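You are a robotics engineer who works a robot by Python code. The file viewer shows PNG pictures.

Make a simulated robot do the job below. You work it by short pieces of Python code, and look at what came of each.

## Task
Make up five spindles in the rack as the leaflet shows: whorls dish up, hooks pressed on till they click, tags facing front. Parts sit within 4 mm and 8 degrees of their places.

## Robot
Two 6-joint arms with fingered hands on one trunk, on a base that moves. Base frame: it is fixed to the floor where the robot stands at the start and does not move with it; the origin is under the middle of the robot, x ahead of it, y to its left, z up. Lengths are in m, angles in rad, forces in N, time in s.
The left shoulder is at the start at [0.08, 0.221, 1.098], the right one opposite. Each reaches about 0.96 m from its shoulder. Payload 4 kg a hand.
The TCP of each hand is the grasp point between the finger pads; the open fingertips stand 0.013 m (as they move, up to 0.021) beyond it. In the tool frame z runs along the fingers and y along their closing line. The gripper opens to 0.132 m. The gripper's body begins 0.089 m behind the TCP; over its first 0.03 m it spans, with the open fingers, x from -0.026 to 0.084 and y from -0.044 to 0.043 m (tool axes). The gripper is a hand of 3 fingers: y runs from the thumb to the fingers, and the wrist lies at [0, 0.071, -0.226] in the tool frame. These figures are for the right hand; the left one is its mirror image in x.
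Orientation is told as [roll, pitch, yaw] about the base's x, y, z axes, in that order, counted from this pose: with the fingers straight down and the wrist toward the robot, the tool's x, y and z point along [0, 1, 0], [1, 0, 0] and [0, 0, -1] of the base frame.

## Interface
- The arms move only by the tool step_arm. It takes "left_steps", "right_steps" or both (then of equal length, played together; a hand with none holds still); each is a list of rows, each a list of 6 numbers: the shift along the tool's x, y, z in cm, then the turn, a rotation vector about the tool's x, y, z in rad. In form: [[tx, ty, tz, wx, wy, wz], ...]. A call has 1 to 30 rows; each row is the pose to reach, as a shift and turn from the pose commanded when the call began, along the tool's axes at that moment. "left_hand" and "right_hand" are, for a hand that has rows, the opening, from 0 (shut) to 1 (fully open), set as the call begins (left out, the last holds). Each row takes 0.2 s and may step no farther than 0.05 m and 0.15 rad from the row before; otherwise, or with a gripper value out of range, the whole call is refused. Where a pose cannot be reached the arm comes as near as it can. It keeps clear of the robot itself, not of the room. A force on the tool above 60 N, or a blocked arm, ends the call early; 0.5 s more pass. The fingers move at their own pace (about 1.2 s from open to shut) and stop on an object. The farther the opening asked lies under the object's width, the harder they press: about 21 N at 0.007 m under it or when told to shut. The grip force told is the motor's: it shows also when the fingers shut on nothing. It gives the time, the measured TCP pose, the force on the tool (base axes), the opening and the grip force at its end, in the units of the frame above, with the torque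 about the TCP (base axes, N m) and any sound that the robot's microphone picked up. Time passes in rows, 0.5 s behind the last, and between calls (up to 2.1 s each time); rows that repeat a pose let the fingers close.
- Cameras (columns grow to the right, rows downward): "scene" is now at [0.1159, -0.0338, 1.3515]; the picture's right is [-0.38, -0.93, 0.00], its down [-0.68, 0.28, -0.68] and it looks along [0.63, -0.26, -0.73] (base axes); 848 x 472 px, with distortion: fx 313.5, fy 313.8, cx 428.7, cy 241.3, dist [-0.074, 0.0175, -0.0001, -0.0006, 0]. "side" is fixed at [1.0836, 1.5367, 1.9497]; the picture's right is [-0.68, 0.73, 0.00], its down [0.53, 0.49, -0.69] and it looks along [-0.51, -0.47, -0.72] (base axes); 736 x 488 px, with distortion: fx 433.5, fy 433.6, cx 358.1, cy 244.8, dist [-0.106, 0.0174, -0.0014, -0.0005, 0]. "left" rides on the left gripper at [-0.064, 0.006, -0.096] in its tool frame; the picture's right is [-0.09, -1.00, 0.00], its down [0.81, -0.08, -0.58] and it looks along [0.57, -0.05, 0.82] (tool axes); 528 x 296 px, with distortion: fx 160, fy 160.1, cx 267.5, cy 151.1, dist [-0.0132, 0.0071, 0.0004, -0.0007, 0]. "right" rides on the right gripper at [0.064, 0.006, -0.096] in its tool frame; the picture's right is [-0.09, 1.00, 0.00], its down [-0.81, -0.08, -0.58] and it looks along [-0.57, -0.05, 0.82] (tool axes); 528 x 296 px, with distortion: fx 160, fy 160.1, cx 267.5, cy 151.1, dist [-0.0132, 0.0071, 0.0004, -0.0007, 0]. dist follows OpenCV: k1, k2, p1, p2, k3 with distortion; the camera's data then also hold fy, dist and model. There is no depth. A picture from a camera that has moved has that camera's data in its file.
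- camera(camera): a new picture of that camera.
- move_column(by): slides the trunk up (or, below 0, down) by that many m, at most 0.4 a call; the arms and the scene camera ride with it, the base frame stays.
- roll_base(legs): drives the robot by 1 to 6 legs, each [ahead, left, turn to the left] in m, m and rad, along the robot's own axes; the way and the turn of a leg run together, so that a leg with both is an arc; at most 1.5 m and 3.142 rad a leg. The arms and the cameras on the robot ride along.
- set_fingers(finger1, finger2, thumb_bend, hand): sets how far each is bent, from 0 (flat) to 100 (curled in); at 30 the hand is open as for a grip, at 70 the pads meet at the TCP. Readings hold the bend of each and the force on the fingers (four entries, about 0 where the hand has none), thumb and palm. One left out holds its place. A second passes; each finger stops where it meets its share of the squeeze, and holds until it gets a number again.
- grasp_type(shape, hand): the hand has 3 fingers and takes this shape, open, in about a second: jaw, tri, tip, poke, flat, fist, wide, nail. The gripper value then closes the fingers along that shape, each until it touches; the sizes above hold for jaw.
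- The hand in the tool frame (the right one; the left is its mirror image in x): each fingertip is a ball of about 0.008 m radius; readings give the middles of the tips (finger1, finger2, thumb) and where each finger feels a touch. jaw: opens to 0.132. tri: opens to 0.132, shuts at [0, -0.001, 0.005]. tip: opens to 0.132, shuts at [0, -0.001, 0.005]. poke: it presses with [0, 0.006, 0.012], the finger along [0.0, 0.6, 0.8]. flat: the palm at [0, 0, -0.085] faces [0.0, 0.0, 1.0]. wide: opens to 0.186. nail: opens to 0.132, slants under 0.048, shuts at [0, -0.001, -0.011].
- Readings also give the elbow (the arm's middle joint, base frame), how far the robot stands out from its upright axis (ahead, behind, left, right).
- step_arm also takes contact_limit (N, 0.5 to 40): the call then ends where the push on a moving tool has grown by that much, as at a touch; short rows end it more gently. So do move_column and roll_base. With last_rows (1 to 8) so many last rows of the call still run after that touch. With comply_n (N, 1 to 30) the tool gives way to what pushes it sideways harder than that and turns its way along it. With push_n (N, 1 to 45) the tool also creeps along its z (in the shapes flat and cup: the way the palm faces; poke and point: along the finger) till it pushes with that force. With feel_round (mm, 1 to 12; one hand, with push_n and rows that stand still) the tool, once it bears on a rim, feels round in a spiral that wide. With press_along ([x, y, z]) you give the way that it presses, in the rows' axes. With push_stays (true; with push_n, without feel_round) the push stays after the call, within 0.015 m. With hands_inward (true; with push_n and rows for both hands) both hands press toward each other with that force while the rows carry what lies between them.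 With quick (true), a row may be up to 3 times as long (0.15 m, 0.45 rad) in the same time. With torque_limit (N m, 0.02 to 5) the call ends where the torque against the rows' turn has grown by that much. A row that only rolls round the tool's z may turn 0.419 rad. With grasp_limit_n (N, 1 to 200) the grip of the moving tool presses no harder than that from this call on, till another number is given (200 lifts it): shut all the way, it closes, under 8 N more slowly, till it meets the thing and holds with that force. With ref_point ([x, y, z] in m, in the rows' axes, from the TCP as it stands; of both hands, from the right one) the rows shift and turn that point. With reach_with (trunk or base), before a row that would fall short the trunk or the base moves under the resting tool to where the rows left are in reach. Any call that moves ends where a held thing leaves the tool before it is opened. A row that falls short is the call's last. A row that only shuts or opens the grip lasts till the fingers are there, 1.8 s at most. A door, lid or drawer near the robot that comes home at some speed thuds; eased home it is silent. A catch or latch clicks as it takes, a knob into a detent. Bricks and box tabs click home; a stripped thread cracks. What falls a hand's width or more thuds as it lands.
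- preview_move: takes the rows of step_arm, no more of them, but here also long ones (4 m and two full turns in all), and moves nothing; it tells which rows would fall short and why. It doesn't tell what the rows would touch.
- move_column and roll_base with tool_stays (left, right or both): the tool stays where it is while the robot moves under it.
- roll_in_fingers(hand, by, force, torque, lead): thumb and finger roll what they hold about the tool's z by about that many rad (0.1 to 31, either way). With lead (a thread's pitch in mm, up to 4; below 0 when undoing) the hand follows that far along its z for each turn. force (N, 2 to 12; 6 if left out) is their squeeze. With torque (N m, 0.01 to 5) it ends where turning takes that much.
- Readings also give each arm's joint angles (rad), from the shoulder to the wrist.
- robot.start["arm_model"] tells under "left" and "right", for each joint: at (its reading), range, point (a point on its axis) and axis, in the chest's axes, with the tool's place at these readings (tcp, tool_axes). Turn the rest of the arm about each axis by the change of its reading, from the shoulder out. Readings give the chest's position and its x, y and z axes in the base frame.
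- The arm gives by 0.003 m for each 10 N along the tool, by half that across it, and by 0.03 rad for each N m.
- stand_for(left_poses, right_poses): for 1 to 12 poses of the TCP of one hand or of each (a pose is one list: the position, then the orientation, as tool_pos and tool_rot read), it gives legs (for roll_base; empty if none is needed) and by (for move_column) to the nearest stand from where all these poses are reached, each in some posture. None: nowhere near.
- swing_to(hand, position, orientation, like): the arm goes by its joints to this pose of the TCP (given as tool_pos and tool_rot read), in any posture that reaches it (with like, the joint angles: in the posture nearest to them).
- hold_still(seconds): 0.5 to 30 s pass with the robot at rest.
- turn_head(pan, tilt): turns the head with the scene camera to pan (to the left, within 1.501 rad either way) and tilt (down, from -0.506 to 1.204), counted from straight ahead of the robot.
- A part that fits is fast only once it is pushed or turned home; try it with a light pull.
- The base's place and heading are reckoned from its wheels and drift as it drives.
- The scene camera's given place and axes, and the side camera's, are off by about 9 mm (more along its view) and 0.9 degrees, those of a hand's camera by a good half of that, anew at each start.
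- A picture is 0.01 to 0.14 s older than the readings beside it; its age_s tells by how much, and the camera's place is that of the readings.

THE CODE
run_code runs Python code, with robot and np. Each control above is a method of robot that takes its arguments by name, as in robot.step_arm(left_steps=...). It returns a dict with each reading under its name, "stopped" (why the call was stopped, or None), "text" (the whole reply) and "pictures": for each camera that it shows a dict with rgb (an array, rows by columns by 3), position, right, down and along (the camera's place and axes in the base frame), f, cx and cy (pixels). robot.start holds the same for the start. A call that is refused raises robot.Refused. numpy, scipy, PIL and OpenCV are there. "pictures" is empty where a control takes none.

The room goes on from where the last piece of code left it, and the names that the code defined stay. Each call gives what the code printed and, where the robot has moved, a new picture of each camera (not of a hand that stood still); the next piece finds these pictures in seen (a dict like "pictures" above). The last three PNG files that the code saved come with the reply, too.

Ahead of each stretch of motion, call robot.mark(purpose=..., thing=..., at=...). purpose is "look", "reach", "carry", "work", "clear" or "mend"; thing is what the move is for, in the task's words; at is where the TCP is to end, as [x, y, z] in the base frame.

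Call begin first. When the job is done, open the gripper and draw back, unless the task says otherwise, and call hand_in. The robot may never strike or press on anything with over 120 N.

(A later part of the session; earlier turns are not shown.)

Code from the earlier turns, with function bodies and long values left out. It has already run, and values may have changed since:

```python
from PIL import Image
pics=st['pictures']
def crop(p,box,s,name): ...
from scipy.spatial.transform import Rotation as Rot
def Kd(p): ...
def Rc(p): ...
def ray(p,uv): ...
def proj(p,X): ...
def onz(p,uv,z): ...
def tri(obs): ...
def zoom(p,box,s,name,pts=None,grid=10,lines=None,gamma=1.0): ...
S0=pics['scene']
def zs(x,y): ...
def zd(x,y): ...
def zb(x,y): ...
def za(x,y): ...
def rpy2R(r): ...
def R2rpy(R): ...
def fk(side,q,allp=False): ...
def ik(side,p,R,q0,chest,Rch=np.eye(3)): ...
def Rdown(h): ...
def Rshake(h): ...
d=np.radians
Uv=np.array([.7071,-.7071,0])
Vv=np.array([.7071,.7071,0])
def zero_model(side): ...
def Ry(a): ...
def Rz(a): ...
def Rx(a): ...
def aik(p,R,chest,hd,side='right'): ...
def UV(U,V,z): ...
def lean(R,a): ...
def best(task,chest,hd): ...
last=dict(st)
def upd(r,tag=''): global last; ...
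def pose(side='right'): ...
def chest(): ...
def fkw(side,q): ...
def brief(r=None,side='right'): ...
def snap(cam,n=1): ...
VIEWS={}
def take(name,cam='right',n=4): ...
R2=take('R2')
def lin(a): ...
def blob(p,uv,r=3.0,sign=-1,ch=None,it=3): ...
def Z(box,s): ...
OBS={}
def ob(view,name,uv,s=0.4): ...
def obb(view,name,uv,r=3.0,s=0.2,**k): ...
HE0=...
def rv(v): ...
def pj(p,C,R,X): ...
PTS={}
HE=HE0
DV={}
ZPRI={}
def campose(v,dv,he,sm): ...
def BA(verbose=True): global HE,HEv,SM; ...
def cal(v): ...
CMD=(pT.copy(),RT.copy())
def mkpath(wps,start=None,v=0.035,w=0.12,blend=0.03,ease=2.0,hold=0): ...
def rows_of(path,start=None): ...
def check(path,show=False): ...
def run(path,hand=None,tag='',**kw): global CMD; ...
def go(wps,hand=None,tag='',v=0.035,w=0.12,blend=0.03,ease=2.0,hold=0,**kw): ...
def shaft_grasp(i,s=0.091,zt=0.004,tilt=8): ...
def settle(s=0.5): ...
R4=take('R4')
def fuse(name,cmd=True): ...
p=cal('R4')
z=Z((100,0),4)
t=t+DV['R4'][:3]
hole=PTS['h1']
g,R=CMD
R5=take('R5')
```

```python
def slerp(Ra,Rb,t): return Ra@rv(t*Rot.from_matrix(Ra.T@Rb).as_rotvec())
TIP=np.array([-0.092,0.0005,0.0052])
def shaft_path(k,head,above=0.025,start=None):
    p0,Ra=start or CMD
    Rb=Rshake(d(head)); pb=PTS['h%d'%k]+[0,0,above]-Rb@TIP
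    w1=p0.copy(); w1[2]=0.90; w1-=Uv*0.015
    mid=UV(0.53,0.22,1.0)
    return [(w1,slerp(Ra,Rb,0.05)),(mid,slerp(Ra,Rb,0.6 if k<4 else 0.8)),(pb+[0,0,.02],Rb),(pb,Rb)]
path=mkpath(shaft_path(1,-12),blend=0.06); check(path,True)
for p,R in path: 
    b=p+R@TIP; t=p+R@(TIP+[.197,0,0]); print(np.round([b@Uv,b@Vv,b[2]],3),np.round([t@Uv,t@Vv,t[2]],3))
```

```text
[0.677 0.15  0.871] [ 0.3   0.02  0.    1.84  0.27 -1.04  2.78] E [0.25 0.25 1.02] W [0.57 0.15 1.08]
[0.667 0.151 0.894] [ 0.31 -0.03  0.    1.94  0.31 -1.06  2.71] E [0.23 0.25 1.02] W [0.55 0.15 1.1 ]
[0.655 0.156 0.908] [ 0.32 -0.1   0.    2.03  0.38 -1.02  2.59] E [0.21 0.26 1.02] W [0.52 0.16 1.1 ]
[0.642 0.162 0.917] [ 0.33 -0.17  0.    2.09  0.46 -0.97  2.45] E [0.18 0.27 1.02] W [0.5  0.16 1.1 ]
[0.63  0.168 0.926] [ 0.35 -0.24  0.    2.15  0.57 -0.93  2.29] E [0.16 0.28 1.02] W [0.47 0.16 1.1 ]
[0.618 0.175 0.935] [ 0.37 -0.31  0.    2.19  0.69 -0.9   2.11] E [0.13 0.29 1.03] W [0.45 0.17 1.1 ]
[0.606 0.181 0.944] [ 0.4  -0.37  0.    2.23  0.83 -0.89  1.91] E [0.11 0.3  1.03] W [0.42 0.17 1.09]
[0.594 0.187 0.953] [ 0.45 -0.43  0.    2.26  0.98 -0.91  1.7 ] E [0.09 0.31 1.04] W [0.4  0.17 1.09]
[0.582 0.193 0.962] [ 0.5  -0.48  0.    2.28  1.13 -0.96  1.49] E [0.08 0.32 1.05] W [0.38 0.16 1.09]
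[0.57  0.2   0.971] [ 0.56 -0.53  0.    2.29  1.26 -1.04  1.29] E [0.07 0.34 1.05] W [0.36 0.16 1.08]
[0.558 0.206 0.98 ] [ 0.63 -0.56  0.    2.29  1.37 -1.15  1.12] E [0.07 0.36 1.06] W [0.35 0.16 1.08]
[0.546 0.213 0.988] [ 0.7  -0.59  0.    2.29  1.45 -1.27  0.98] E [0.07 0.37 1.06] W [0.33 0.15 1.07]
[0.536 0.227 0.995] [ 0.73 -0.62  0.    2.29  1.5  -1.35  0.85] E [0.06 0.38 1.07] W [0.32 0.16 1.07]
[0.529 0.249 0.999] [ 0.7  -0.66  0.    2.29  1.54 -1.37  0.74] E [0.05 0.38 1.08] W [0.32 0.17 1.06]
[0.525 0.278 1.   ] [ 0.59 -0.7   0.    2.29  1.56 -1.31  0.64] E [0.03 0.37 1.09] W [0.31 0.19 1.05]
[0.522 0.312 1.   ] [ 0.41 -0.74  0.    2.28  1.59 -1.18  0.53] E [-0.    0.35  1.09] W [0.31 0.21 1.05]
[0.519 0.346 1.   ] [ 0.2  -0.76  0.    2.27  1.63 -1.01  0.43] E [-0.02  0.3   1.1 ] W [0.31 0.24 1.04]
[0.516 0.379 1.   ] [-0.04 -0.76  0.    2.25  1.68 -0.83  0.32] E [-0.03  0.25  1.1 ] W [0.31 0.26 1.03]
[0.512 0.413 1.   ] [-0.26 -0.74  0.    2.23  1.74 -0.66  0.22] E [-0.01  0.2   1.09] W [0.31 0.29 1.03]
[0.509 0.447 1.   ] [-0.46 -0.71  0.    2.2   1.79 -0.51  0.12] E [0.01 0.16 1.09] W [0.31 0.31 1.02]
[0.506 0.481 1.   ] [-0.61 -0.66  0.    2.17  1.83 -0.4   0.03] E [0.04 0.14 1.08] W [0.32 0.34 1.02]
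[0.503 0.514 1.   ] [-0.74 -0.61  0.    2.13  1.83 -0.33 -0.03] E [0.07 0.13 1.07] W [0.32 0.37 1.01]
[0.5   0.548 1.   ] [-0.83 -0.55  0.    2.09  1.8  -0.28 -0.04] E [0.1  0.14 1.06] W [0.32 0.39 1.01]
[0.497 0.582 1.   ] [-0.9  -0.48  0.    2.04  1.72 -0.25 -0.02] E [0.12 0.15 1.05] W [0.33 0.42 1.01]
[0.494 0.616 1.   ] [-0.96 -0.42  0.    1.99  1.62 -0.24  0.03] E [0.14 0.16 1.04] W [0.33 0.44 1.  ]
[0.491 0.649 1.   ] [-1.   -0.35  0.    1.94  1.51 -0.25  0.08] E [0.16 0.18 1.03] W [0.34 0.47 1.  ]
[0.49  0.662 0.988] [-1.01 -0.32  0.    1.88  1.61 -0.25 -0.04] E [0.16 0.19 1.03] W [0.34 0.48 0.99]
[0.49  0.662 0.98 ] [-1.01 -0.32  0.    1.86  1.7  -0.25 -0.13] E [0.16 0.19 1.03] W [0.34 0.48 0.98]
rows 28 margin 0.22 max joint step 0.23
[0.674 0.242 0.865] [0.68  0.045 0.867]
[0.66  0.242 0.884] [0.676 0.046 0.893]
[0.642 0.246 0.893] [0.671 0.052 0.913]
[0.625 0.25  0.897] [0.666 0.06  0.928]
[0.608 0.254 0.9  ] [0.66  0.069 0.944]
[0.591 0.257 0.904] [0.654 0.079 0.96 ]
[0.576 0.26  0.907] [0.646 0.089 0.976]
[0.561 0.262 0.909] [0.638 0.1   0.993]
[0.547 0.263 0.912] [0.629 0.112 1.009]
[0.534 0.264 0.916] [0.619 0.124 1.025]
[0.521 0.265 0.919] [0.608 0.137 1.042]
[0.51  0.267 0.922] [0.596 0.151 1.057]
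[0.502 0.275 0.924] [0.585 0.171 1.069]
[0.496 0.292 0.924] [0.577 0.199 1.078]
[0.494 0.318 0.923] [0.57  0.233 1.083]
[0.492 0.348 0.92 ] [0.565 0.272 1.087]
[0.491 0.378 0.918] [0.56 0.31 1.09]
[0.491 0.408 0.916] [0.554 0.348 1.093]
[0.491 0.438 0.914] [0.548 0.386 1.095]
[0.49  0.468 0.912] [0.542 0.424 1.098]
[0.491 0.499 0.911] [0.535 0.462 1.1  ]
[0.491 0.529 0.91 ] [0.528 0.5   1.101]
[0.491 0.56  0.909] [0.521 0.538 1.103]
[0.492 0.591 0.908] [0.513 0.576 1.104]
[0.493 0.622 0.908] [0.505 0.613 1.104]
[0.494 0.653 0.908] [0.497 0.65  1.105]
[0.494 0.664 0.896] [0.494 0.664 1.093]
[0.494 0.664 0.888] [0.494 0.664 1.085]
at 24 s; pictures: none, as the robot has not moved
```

```python
def shaft_path(k,head,above=0.025,start=None):
    p0,Ra=start or CMD
    Rb=Rshake(d(head)); pb=PTS['h%d'%k]+[0,0,above]-Rb@TIP
    w1=p0.copy(); w1[2]=0.90; w1-=Uv*0.012
    fr=[0,.52,.58,.62,.68,.75][k]
    mid=UV(0.60,[0,.29,.28,.27,.25,.23][k],0.99)
    return [(w1,slerp(Ra,Rb,0.05)),(mid,slerp(Ra,Rb,fr)),(pb+[0,0,.015],Rb),(pb,Rb)]
def leaf_clear(X):
    # distance in front of the leaflet plane (only where the leaflet is)
    U,V,z=X@Uv,X@Vv,X[2]
    if V<0.25 or z>1.08: return 9
    return (0.635+(z-0.80)*0.56-U)*0.87
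path=mkpath(shaft_path(1,-12),blend=0.06); check(path,True)
print(min(min(leaf_clear(p+R@(TIP+[s,0,0])) for s in (0,.1,.197)) for p,R in path), min(leaf_clear(p+R@np.array([0,-.07,-.035])) for p,R in path))
print(robot.preview_move(right_steps=rows_of(path))['text'])
```

```text
[0.677 0.15  0.872] [ 0.3   0.02  0.    1.84  0.27 -1.04  2.78] E [0.25 0.25 1.02] W [0.57 0.15 1.08]
[0.669 0.152 0.895] [ 0.31 -0.02  0.    1.94  0.31 -1.06  2.71] E [0.23 0.25 1.02] W [0.55 0.15 1.1 ]
[0.661 0.164 0.909] [ 0.29 -0.09  0.    2.02  0.35 -1.01  2.61] E [0.21 0.26 1.02] W [0.53 0.16 1.11]
[0.654 0.179 0.919] [ 0.27 -0.16  0.    2.08  0.41 -0.95  2.51] E [0.18 0.26 1.02] W [0.51 0.18 1.1 ]
[0.647 0.194 0.928] [ 0.25 -0.22  0.    2.13  0.48 -0.89  2.38] E [0.16 0.27 1.02] W [0.49 0.19 1.1 ]
[0.639 0.209 0.938] [ 0.23 -0.28  0.    2.18  0.56 -0.82  2.24] E [0.14 0.27 1.03] W [0.47 0.2  1.1 ]
[0.632 0.224 0.948] [ 0.21 -0.34  0.    2.21  0.66 -0.77  2.08] E [0.12 0.28 1.03] W [0.45 0.21 1.1 ]
[0.625 0.239 0.957] [ 0.19 -0.39  0.    2.24  0.78 -0.73  1.9 ] E [0.1  0.28 1.04] W [0.43 0.22 1.09]
[0.617 0.254 0.967] [ 0.18 -0.44  0.    2.26  0.91 -0.71  1.7 ] E [0.08 0.28 1.04] W [0.42 0.22 1.09]
[0.61  0.27  0.977] [ 0.16 -0.49  0.    2.27  1.05 -0.7   1.49] E [0.06 0.28 1.05] W [0.4  0.23 1.08]
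[0.602 0.289 0.984] [ 0.12 -0.53  0.    2.28  1.16 -0.69  1.3 ] E [0.05 0.28 1.05] W [0.39 0.24 1.08]
[0.593 0.314 0.989] [ 0.05 -0.56  0.    2.27  1.26 -0.65  1.13] E [0.04 0.26 1.06] W [0.38 0.25 1.07]
[0.584 0.344 0.991] [-0.06 -0.59  0.    2.26  1.35 -0.58  0.96] E [0.03 0.25 1.06] W [0.37 0.27 1.06]
[0.574 0.378 0.991] [-0.2  -0.61  0.    2.24  1.43 -0.5   0.8 ] E [0.03 0.22 1.07] W [0.36 0.29 1.05]
[0.564 0.411 0.992] [-0.34 -0.61  0.    2.21  1.52 -0.41  0.64] E [0.03 0.19 1.07] W [0.35 0.31 1.04]
[0.554 0.444 0.992] [-0.48 -0.6   0.    2.18  1.61 -0.34  0.47] E [0.05 0.17 1.07] W [0.35 0.34 1.03]
[0.544 0.477 0.992] [-0.61 -0.57  0.    2.14  1.7  -0.29  0.3 ] E [0.06 0.16 1.06] W [0.34 0.36 1.02]
[0.535 0.511 0.993] [-0.71 -0.54  0.    2.1   1.76 -0.25  0.16] E [0.08 0.15 1.06] W [0.34 0.38 1.02]
[0.525 0.544 0.993] [-0.8  -0.5   0.    2.06  1.79 -0.23  0.06] E [0.1  0.15 1.05] W [0.34 0.4  1.01]
[0.515 0.577 0.994] [-0.88 -0.46  0.    2.02  1.76 -0.22  0.  ] E [0.12 0.16 1.04] W [0.34 0.42 1.  ]
[0.505 0.611 0.994] [-0.94 -0.41  0.    1.98  1.69 -0.22 -0.  ] E [0.14 0.17 1.04] W [0.34 0.44 1.  ]
[0.495 0.644 0.995] [-0.99 -0.35  0.    1.93  1.59 -0.24  0.02] E [0.15 0.18 1.03] W [0.34 0.47 1.  ]
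[0.49  0.662 0.988] [-1.01 -0.32  0.    1.88  1.61 -0.25 -0.04] E [0.16 0.19 1.03] W [0.34 0.48 0.99]
[0.49  0.662 0.98 ] [-1.01 -0.32  0.    1.86  1.7  -0.25 -0.13] E [0.16 0.19 1.03] W [0.34 0.48 0.98]
rows 24 margin 0.22 max joint step 0.2
0.034268367103431153 0.0781239602437673
every row is in reach
right fingertips at the last pose, as now bent (base frame): [[0.818, 0.113, 0.992], [0.817, 0.112, 0.968], [0.819, 0.13, 0.98]]
at 24 s; pictures: scene, side
```

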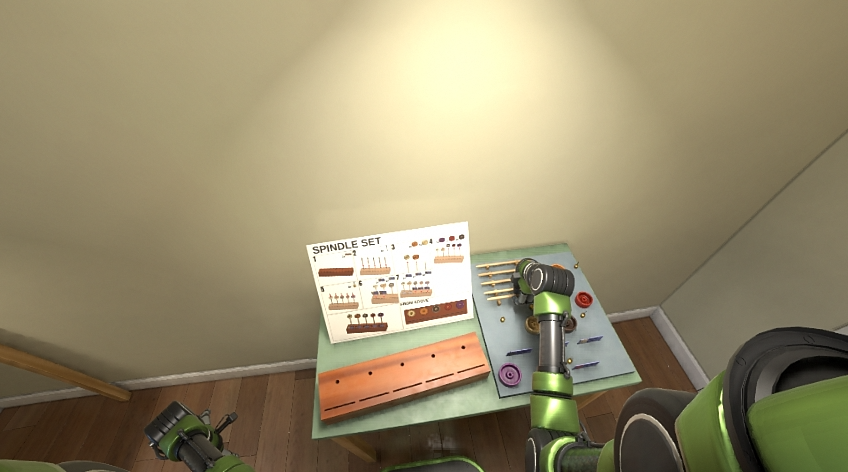

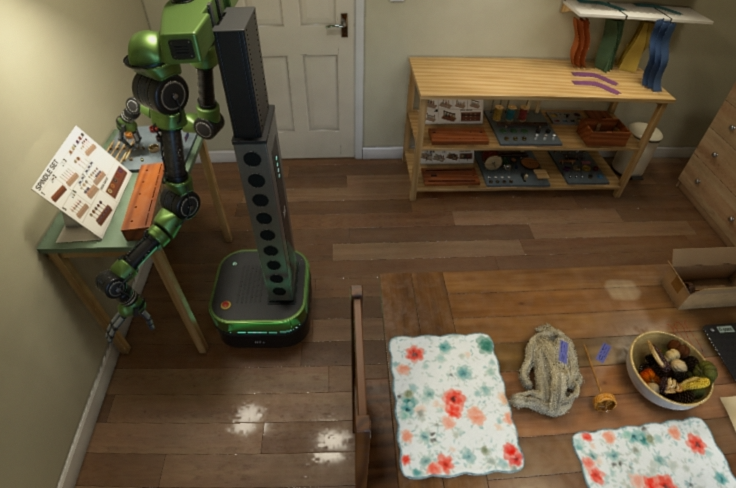

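```python
run(path,tag='carry s1')
print(last.get('right_touch'),last['right_fingertips'],last['right_finger forces'])
R6=take('R6');fuse('R6'); S6=take('S6','scene')
p=cal('R6'); t,R=R6['tool']
zoom(R6,(100,0,480,296),3.6,'a.png',gamma=.8,pts=proj(p,np.array([PTS[n] for n in PTS if n[0] in 'hr']+[t+R@TIP])),grid=20)
p=cal('S6')
zoom(S6,(290,310,510,440),6,'b.png',pts=proj(p,np.array([PTS[n] for n in PTS if n[0] in 'hr']+[t+R@TIP,t+R@(TIP+[.197,0,0])])))
zoom(S6,(470,240,650,410),7,'c.png')
```

```text
[carry s1] t 25.4 stop stopped in row 3 (right hand): the held thing left the tool; the commanded pose is now the measured one | pos [ 0.5857 -0.3715  0.8718] err mm [-228.7 -493.2 -108.2] mrad [ 1731.   404. -1494.] F [0.1, -0.2, -0.1] T [0.02, 0.01, 0.04] gap 0.0 grip 21.1
    ["right joints allow a turn about the tool's z of: [0.175, -1.745]", 'stopped in row 3 (right hand): the held thing left the tool; the commanded pose is now the measured one']
[[0.0111, 0.0023, 0.0065], [-0.0116, 0.0035, 0.0075], [-0.0004, -0.0044, 0.0052]] [[0.0118, 0.0019, 0.0031], [-0.0123, 0.002, 0.003], [0.0005, -0.0006, 0.0006]] [0.0, 0.0, 0.0, 0.1, 0.0, 0.0]
at 25 s; pictures: scene, right, side, a.png, b.png, c.png
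```

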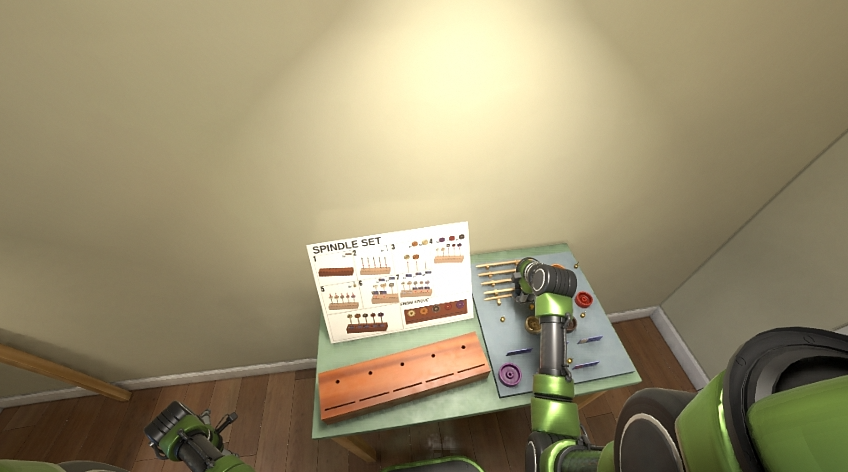

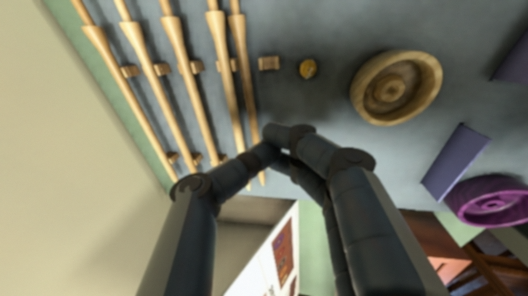

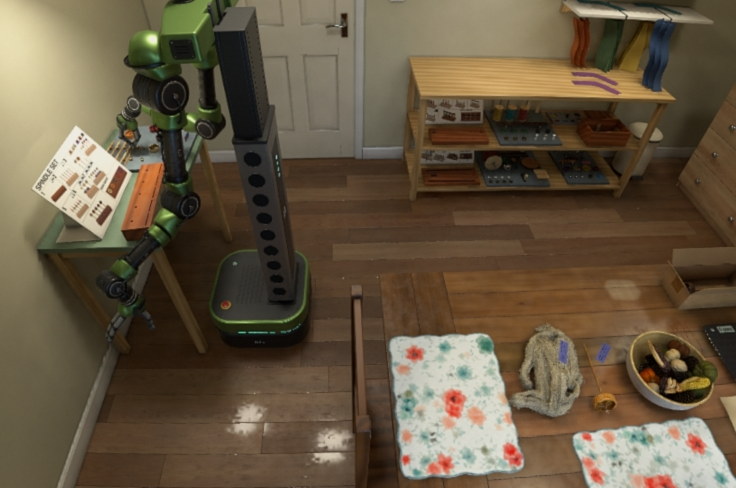

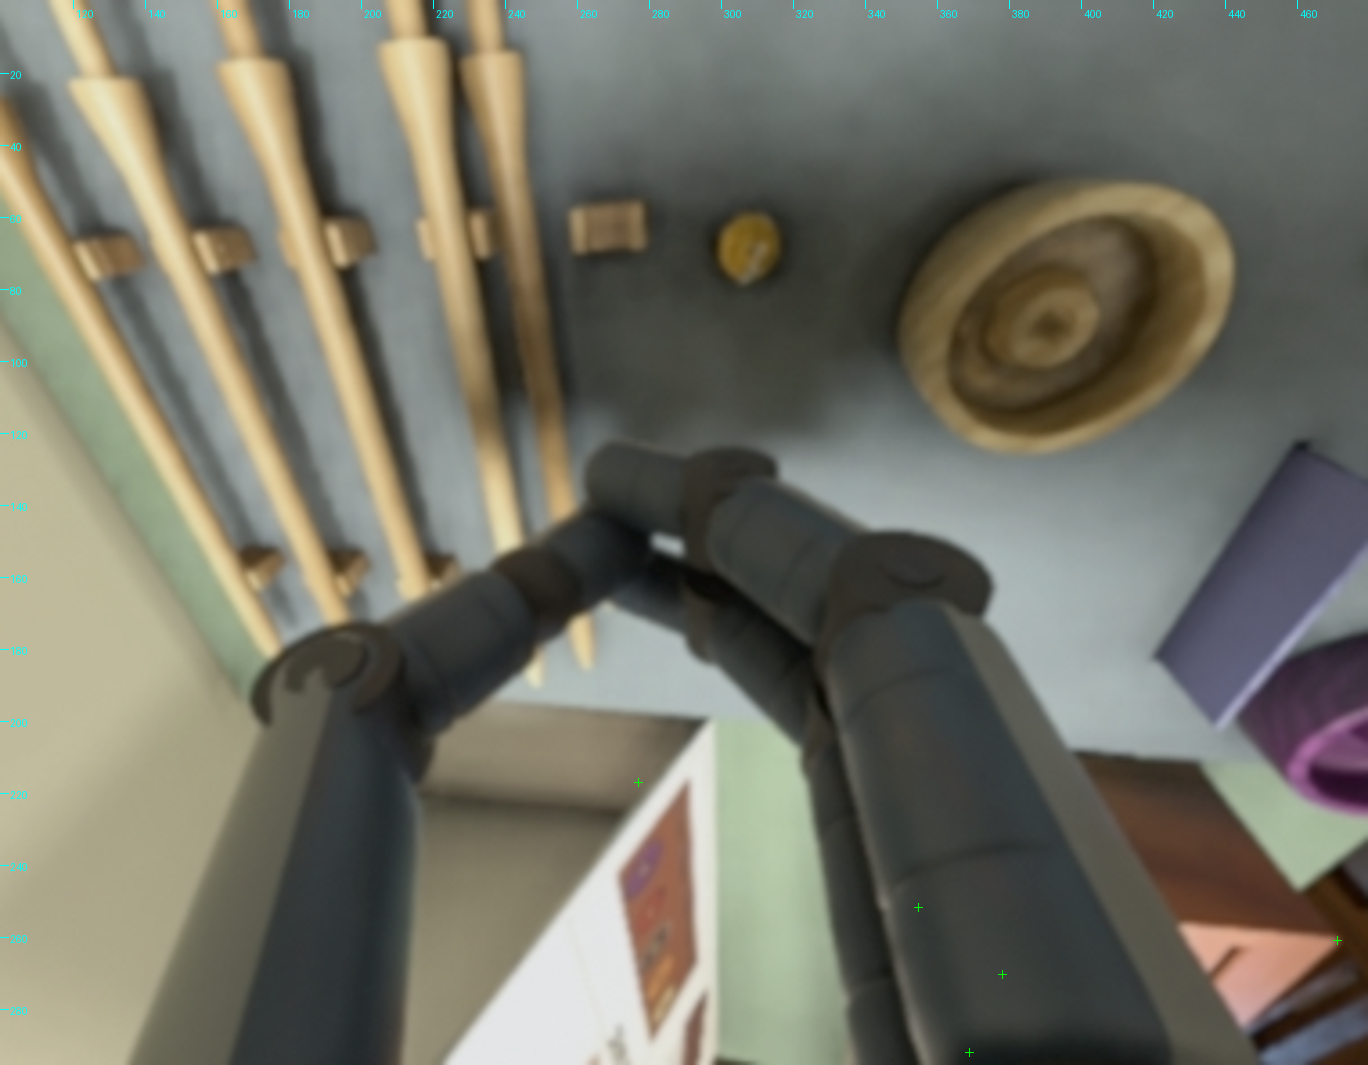

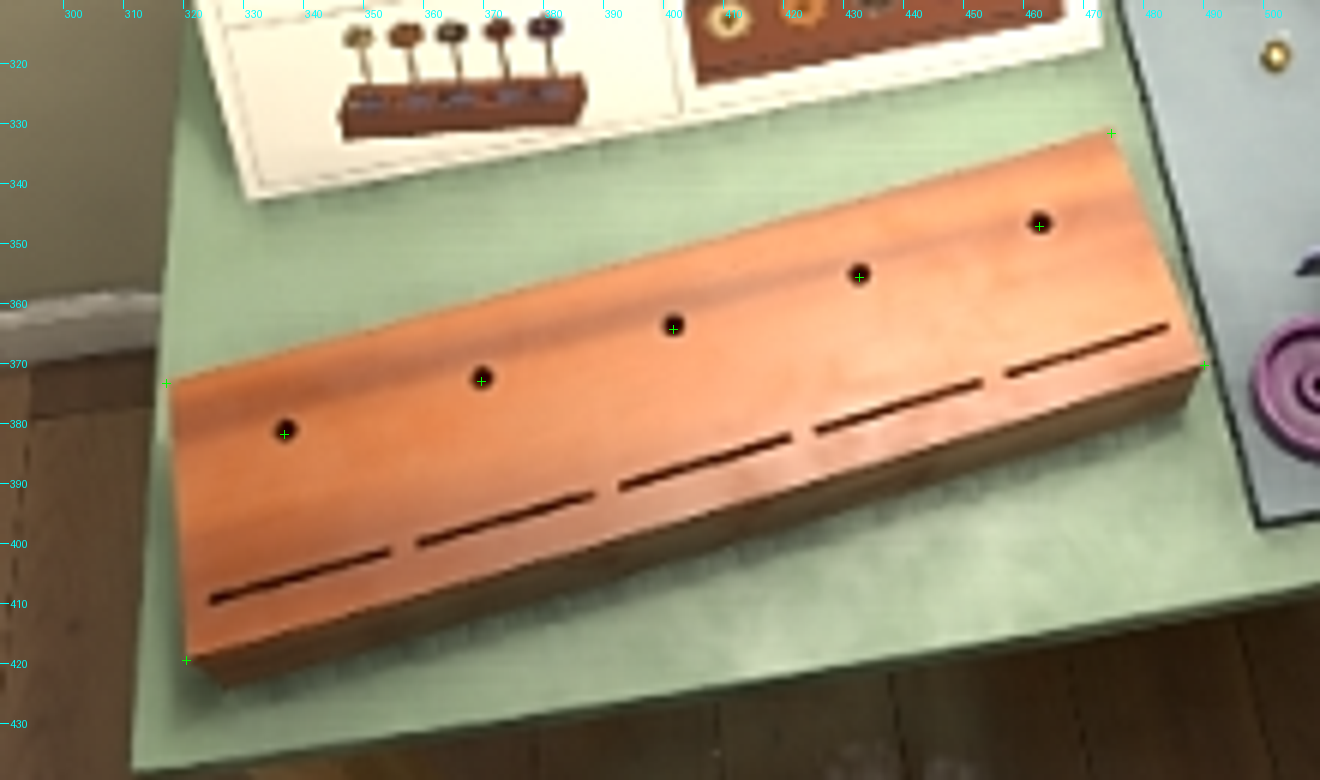

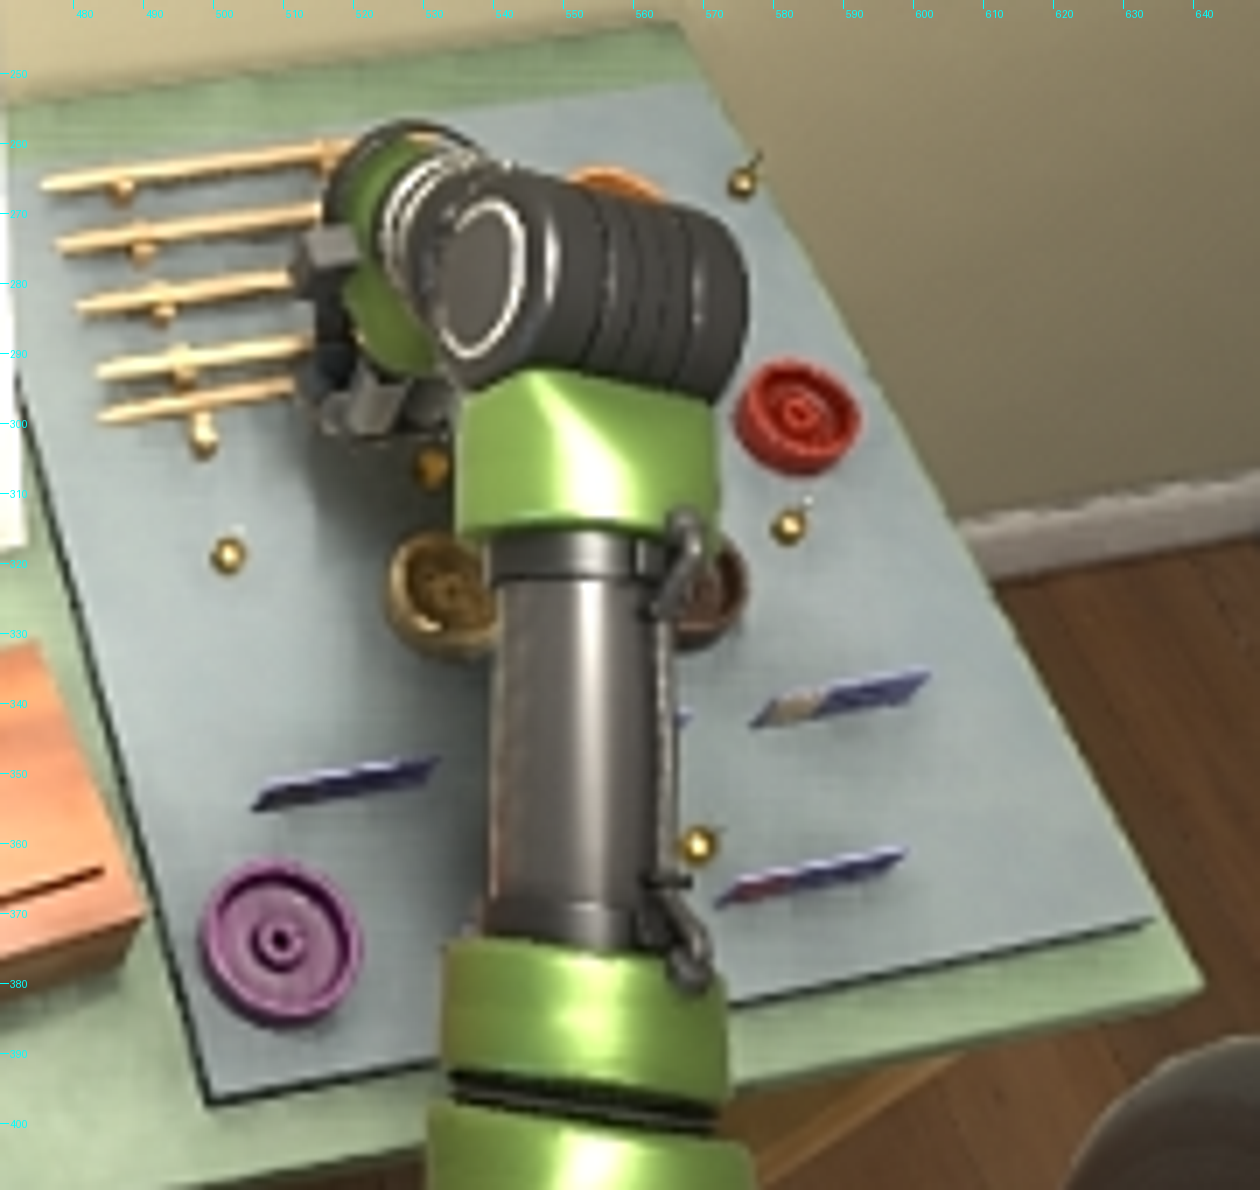

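```python
def side_by(ims,name):
    W=sum(i.width for i in ims);H=max(i.height for i in ims); o=Image.new('RGB',(W,H)); x=0
    for i in ims: o.paste(i,(x,0)); x+=i.width
    o.save(name)
side_by([zoom(p,(235,110,305,225),7,None,gamma=.45) for p in (R4,R5,R6)],'a.png')
def edges(p,v,u0,u1):
    a=p['rgb'][v-1:v+2,u0:u1].astype(float).mean(0); g=a[:,0]-a[:,2]; base=min(g[0],g[-1]); w=np.clip(g-base,0,None); h=w.max()/2
    i=np.where(w>h)[0]; l=i[0]-(w[i[0]]-h)/(w[i[0]]-w[i[0]-1]); r=i[-1]+(w[i[-1]]-h)/(w[i[-1]]-w[i[-1]+1]); return u0+l,u0+r
for v in (3,20,40,50,90,100,110,200,208):
    print(v,np.round(edges(R4,v,232 if v<150 else 260,275 if v<60 else 290),1),np.round(edges(R5,v,232 if v<150 else 260,275 if v<60 else 290),1))
zoom(pics['left'],(60,90,430,296),3.8,'b.png',gamma=.6)
zoom(S0,(690,150,820,300),7,'c.png')
```

```text
3 [241.7 266.6] [242.2 267. ]
20 [245.3 266.4] [245.4 266.8]
40 [250.5 266. ] [250.7 266.3]
50 [252.2 266.5] [252.3 266.9]
90 [257.  270.2] [257.  270.2]
100 [258.3 271.1] [231.6 270.6]
110 [259.5 271.1] [231.6 270.7]
200 [271.1 280. ] [271.  279.7]
208 [272.3 280.7] [270.9 281. ]
at 25 s; pictures: a.png, b.png, c.png
```

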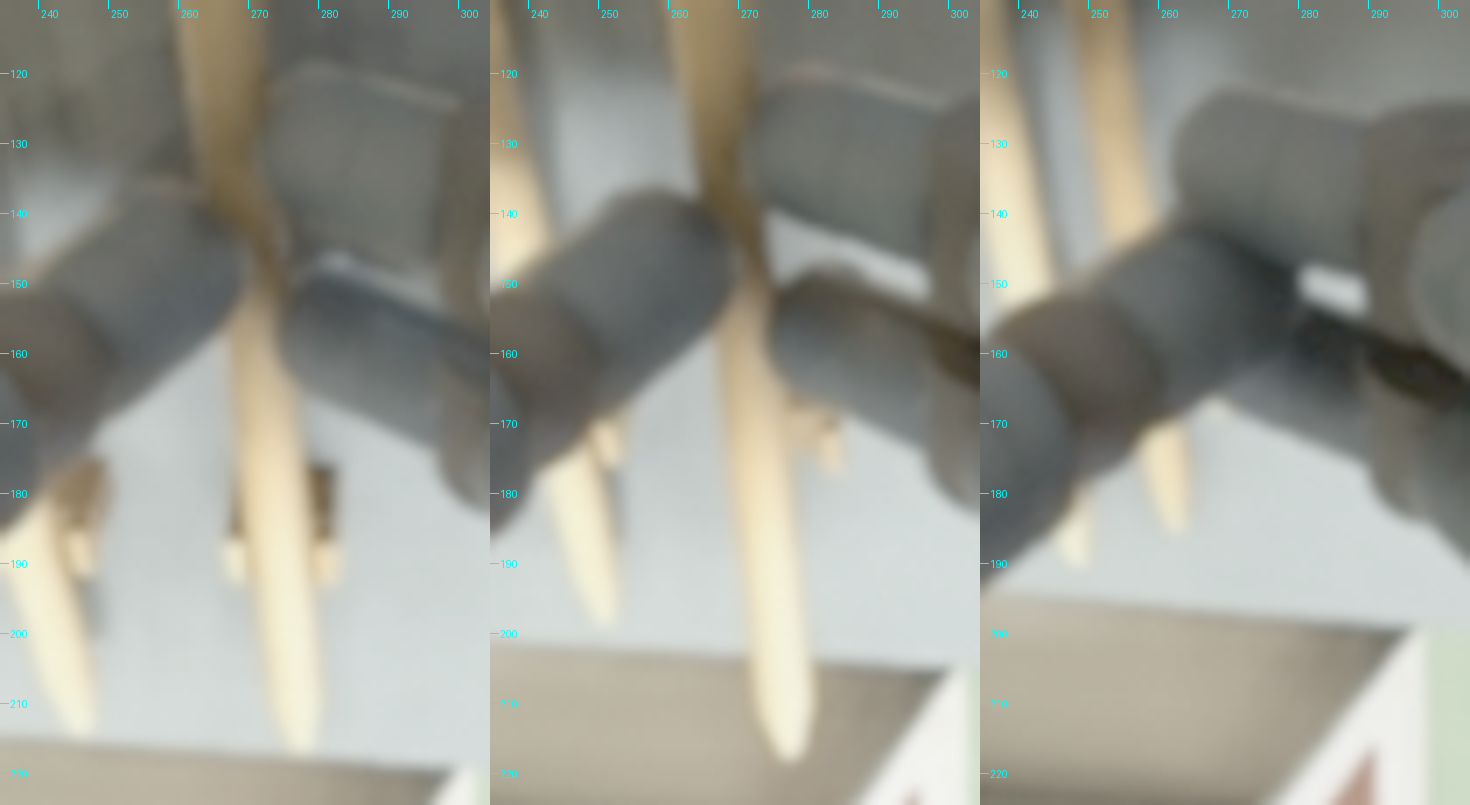

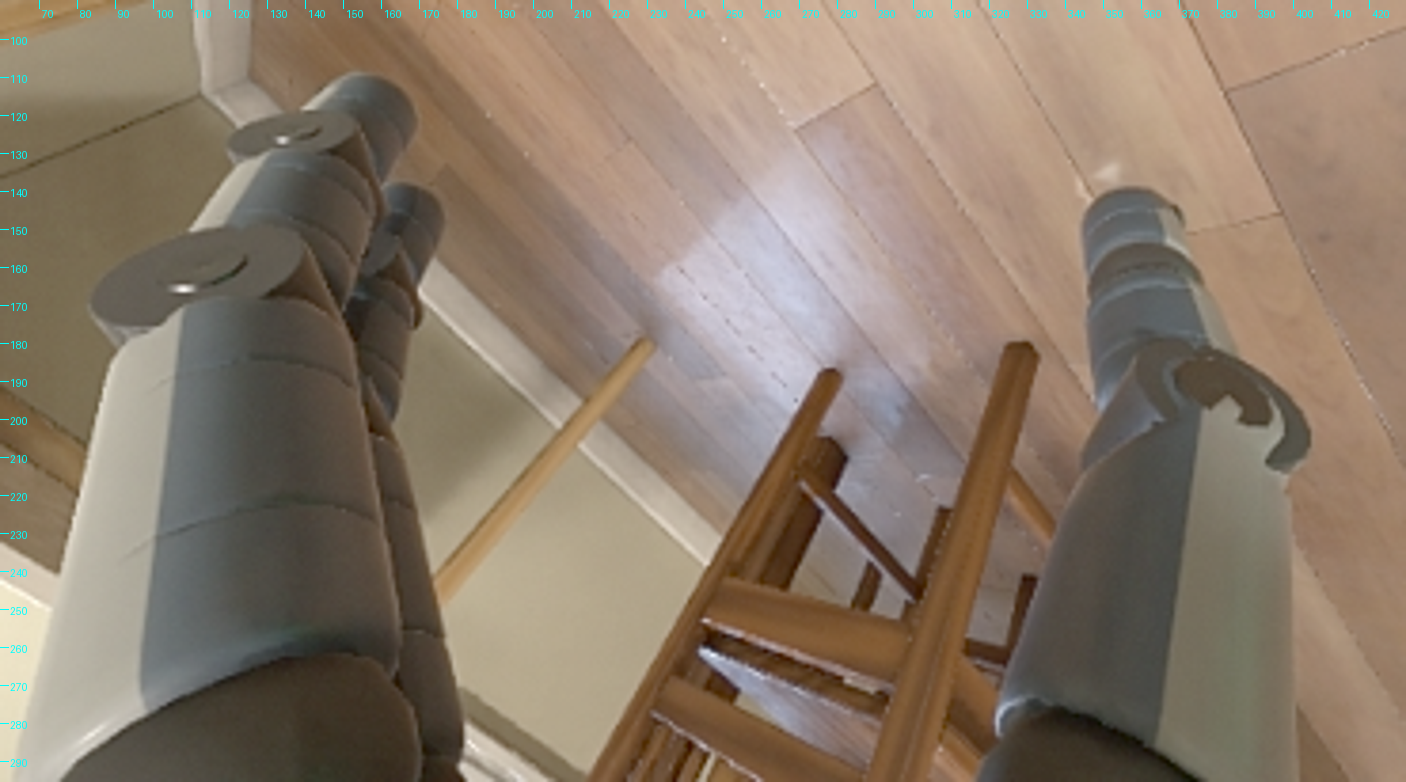

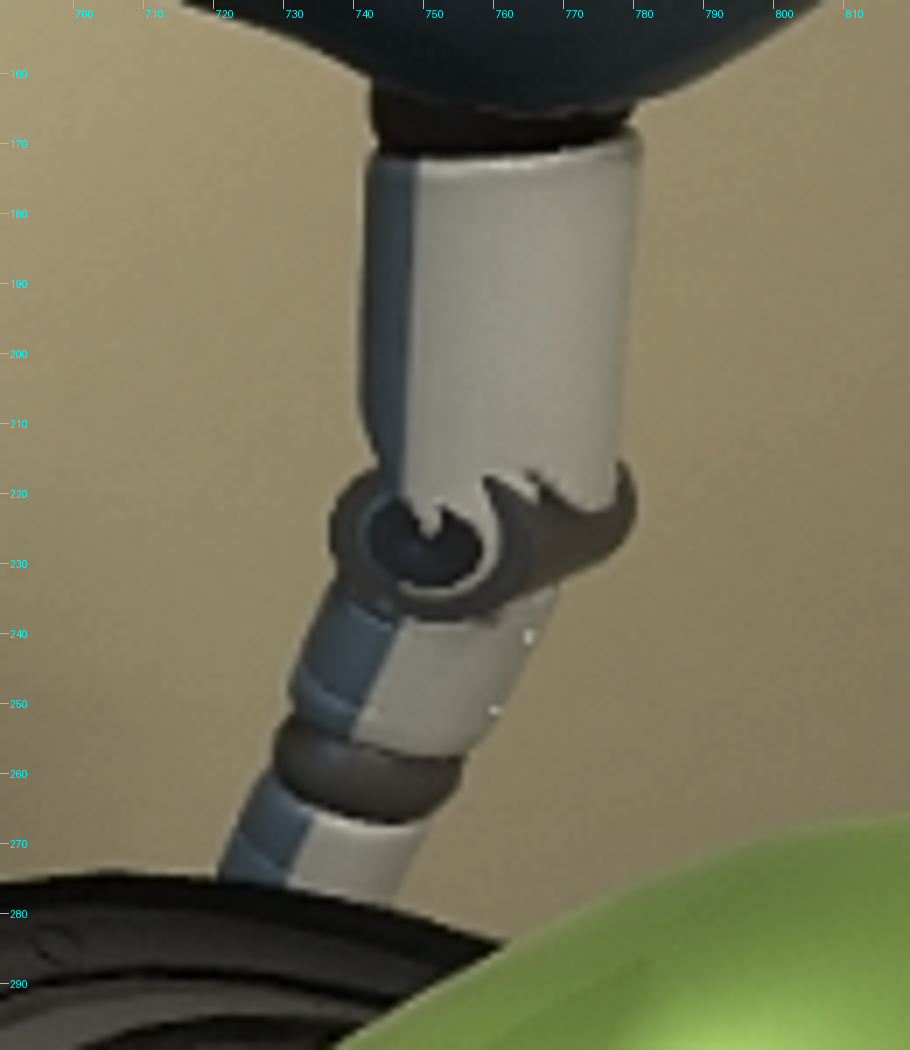

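```python
def ontool(uv,x=None,z=None,y=None):
    p=dict(R2); p['position']=HE[0]; p['right'],p['down'],p['along']=HE[1].T; v=ray(p,uv)
    k,val=(0,x) if x is not None else ((2,z) if z is not None else (1,y))
    return HE[0]+v*(val-HE[0][k])/v[k]
z=Z((190,0),6)
print('open .02 thumb',[ontool(z(*q),x=0) for q in [(345,890),(232,990)]], 'PIP',ontool((174,190),x=.012))
print('open .02 f1',[ontool(z(*q),x=.012) for q in [(630,785),(790,810)]], 'DIPcap',ontool(z(815,765),x=.021),'PIP',ontool(z(1135,955),x=.024))
z=Z((190,0),4.5)
print('held thumb',[ontool(z(*q),x=0) for q in [(305,662),(222,728)]])
print('held f1',[ontool(z(*q),x=.012) for q in [(420,585),(535,605)]])
p=cal('R5'); zoom(R5,(40,0,528,230),3,'a.png',gamma=.7,pts=proj(p,np.array([PTS[n] for n in PTS])),grid=20)
p=cal('R6'); zoom(R6,(40,0,528,230),3,'b.png',gamma=.7,pts=proj(p,np.array([PTS[n] for n in PTS])),grid=20)
zoom(S6,(470,255,540,325),14,'c.png')
```

```text
open .02 thumb [array([ 0.    , -0.0167,  0.0038]), array([ 0.    , -0.0272, -0.0143])] PIP [ 0.012  -0.0432 -0.0452]
open .02 f1 [array([0.012 , 0.0181, 0.0029]), array([ 0.012 ,  0.0339, -0.0053])] DIPcap [ 0.021   0.0334 -0.0126] PIP [ 0.024   0.0432 -0.0468]
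held thumb [array([ 0.    , -0.0091,  0.0045]), array([ 0.    , -0.0205, -0.0117])]
held f1 [array([0.012 , 0.0103, 0.0055]), array([ 0.012 ,  0.0262, -0.0034])]
at 25 s; pictures: a.png, b.png, c.png
```

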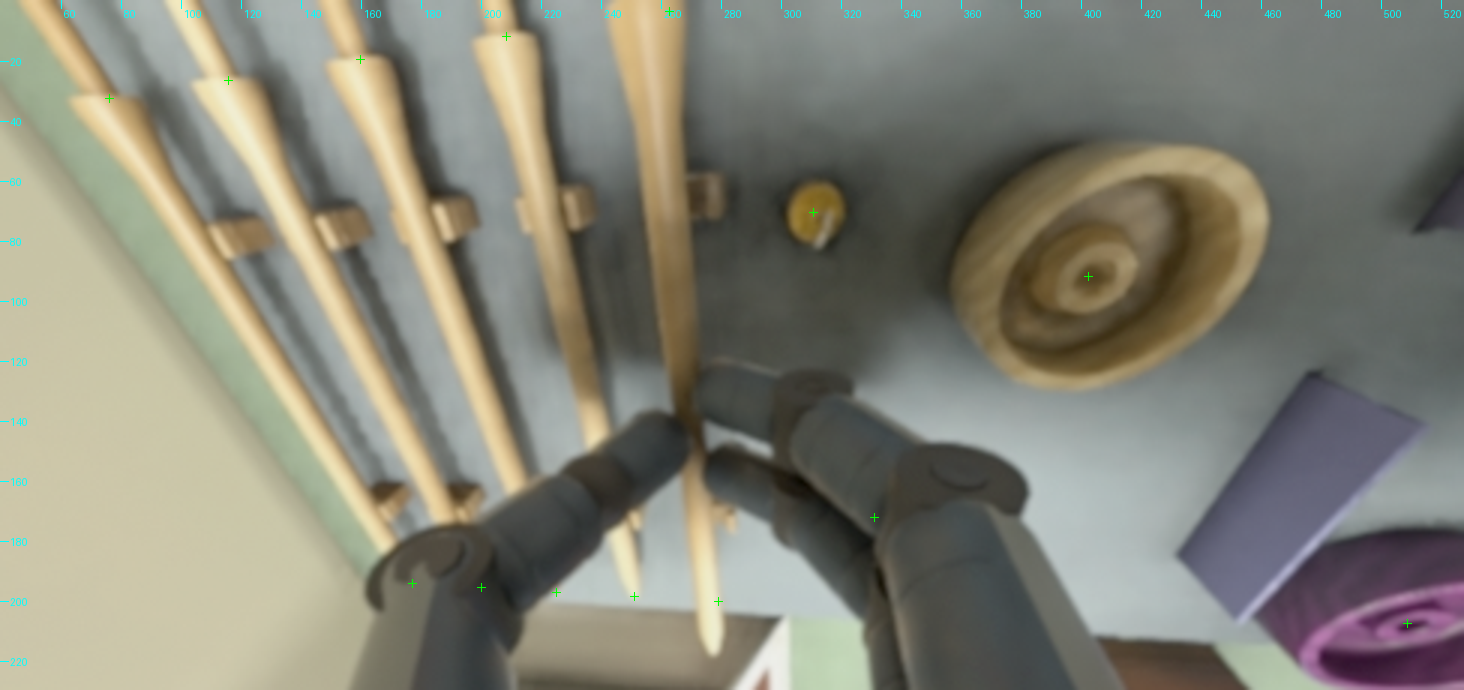

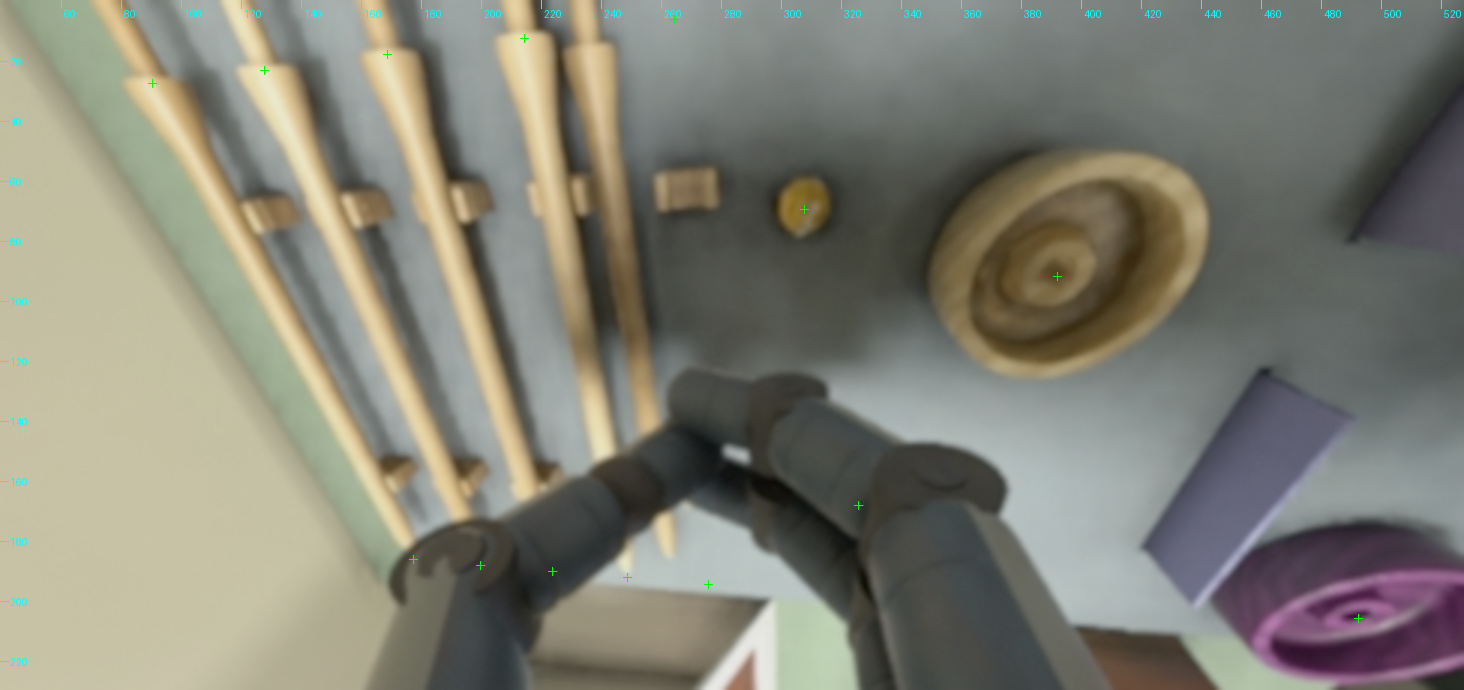

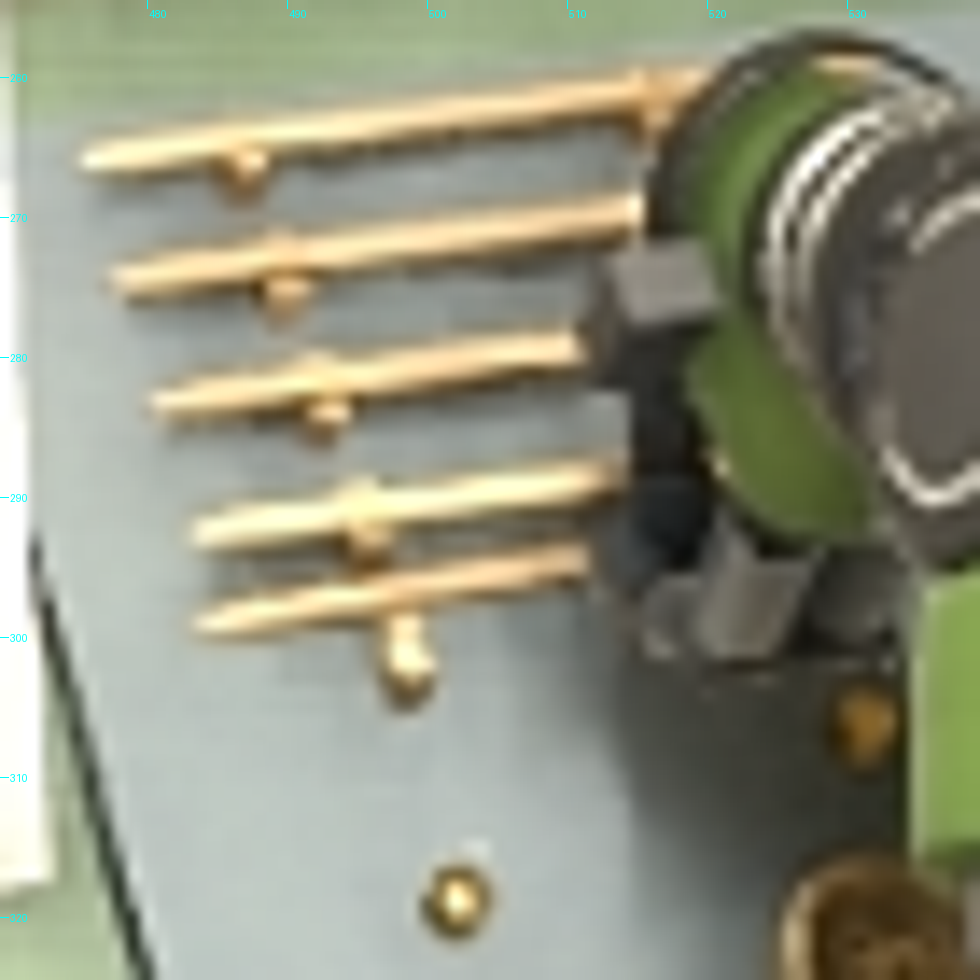

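```python
z=Z((40,0),3)
for n,q in [('s2c',(506,35)),('s3c',(358,60)),('s4c',(227,80)),('s5c',(104,97)),('s2b',(634,598))]: ob('R5',n,z(*q),.8)
ob('R5','k2',z(816,213),.6);ob('R5','wM',z(1092,275),.5);ob('R5','wP',z(1410,623),.8)
for n,q in [('s2c',(525,34)),('s3c',(390,50)),('s4c',(268,66)),('s5c',(155,78)),('s2b',(627,571))]: ob('R6',n,z(*q),.8)
ob('R6','k2',z(804,206),.6);ob('R6','wM',z(1056,272),.5);ob('R6','wP',z(1356,616),.8)
R6['tool']=((R6['read'][0]+R6['camtcp'])/2,R6['tool'][1]); R6['sig']=[.001]*3+[.002]*3
z=Z((290,310),6)
for i,q in enumerate([(286,430),(482,377),(673,325),(859,274),(1040,223)]): obb('S6','h%d'%(i+1),z(*q),3.2)
z=Z((470,240),7)
ob('S6','k1',z(228,554));ob('S6','k3',z(697,845));ob('S6','k4',z(790,526));ob('S6','k5',z(742,183));obb('S6','wP',z(281,940),2);obb('S6','wR',z(799,413),1.6,s=.4)
z=Z((470,255),14)
for i,q in enumerate([(190,534),(147,406),(108,283),(76,161)]): ob('S6','s%db'%(i+2),z(*q),.5)
ob('D0','k5',zd(678,100),.7)
del OBS[('R3','s5c')]
ZPRI['s1c']=(0.8337,0.0012)
BA(1)
print({n:np.round(PTS[n][2],4) for n in ('s1c','s2c','k2','h1','wM')})
foot,e=tri([(cal('R6'),np.array([262.2,185.5])),(cal('S6'),z(190,628))]); print('foot',foot,e,foot@Uv,foot@Vv)
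z=Z((40,0),3)
tg={'bl':[('R5',z(1178,553)),('R6',z(1144,547)),('R3',Z((400,40),6)(68,792)),('S1',Z((480,175),7)(373,873))],
'br':[('R5',z(1312,374)),('R6',z(1262,372)),('R3',Z((400,40),6)(258,450)),('S1',Z((480,175),7)(608,841))],
'tl':[('R5',z(1238,620)),('R6',z(1195,604)),('R3',Z((400,40),6)(160,890)),('S1',Z((480,175),7)(394,822))],
'tr':[('R5',z(1428,425)),('R6',z(1356,417)),('R3',Z((400,40),6)(414,527)),('S1',Z((480,175),7)(628,792))]}
for k,o in tg.items():
    X,e=tri([(cal(v),uv) for v,uv in o]); print(k,X,round(X@Uv,4),round(X@Vv,4),e)
for zz in (.816,.818,.82,.822):
    A=onz(cal('R6'),np.array([262.2,185.5]),zz);B=onz(cal('R6'),np.array([236.3,14.5]),zz+.002); print(zz,np.round([A@Uv,A@Vv,B@Uv,B@Vv,np.linalg.norm(A-B)],4))
print(np.linalg.norm(PTS['s2b']-PTS['s2c']),PTS['s2b']@Uv,PTS['s2c']@Uv)
```

```text
cost 35.71164077393737 469 HE [-0.8704 -1.8212  3.0755  2.8549  2.5101 -2.6465] sd [0.5973 0.6714 0.7137 2.0558 1.9604 3.5585]
SM [  2.5063  -0.6468 -13.7375  -4.6618 -16.8282  -6.8125]
D0 [-13.3  16.3   7.5   1.9   0.3  15.2] rms 0.23 []
R1 [ 0.1  0.   0.1  0.  -0.1  0.2] rms 0.14 []
R2 [ 0.5  0.4 -0.1  0.  -0.2  0.3] rms 0.22 []
R3 [-0.1 -0.3 -0.1  0.1  0.  -0.2] rms 0.15 []
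R4 [-0.5 -0.2  0.  -0.2  0.1 -0.2] rms 0.17 []
R5 [ 0.2 -0.1 -0.5  0.4  0.2 -0.3] rms 0.29 []
R6 [-0.1  0.4  0.9 -1.1 -0.6  1. ] rms 0.28 []
S0 [ 6.3 -4.2 -0.4 -0.8 -0.7 12.8] rms 0.19 []
S1 [-0.  -0.1  0.6  0.8  0.   0.5] rms 0.26 []
S2 [-0.2 -0.2  0.2  0.2 -0.1  0.6] rms 0.17 []
S6 [-0.2  0.6  0.3  0.5  0.1 -0.3] rms 0.12 []
{'s1c': np.float64(0.8353), 's2c': np.float64(0.8355), 'k2': np.float64(0.8245), 'h1': np.float64(0.8623), 'wM': np.float64(0.8335)}
foot [ 0.6664 -0.3199  0.8226] [array([ 0.5, -0.2]), array([-0.1, -0.2])] 0.6974109906499024 0.24495232666741557
bl [ 0.5258 -0.2099  0.8176] 0.5202 0.2234 [array([-0.4,  0.7]), array([-0.2, -0.2]), array([ 0.6, -0.5]), array([-0., -0.])]
br [ 0.4771 -0.26    0.8179] 0.5212 0.1535 [array([ 0.1, -0.9]), array([ 0.7, -0.5]), array([ 1.7, -0. ]), array([-0.9, -0.3])]
tl [ 0.5258 -0.2101  0.8437] 0.5204 0.2232 [array([-0.5, -0.1]), array([-0.4,  0.4]), array([-0.1,  0.1]), array([0.4, 0.2])]
tr [ 0.4773 -0.2593  0.8433] 0.5209 0.1541 [array([-1.2, -0.3]), array([-0.5,  0.2]), array([0.3, 0.4]), array([0.3, 0. ])]
0.816 [0.6998 0.2526 0.7063 0.0713 0.1814]
0.818 [0.6993 0.2504 0.7056 0.0715 0.179 ]
0.82 [0.6988 0.2482 0.705  0.0718 0.1766]
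0.822 [0.6982 0.246  0.7044 0.072  0.1742]
0.17220087171437443 0.7128331628606871 0.7151937208116321
at 25 s; pictures: none, as the robot has not moved
```

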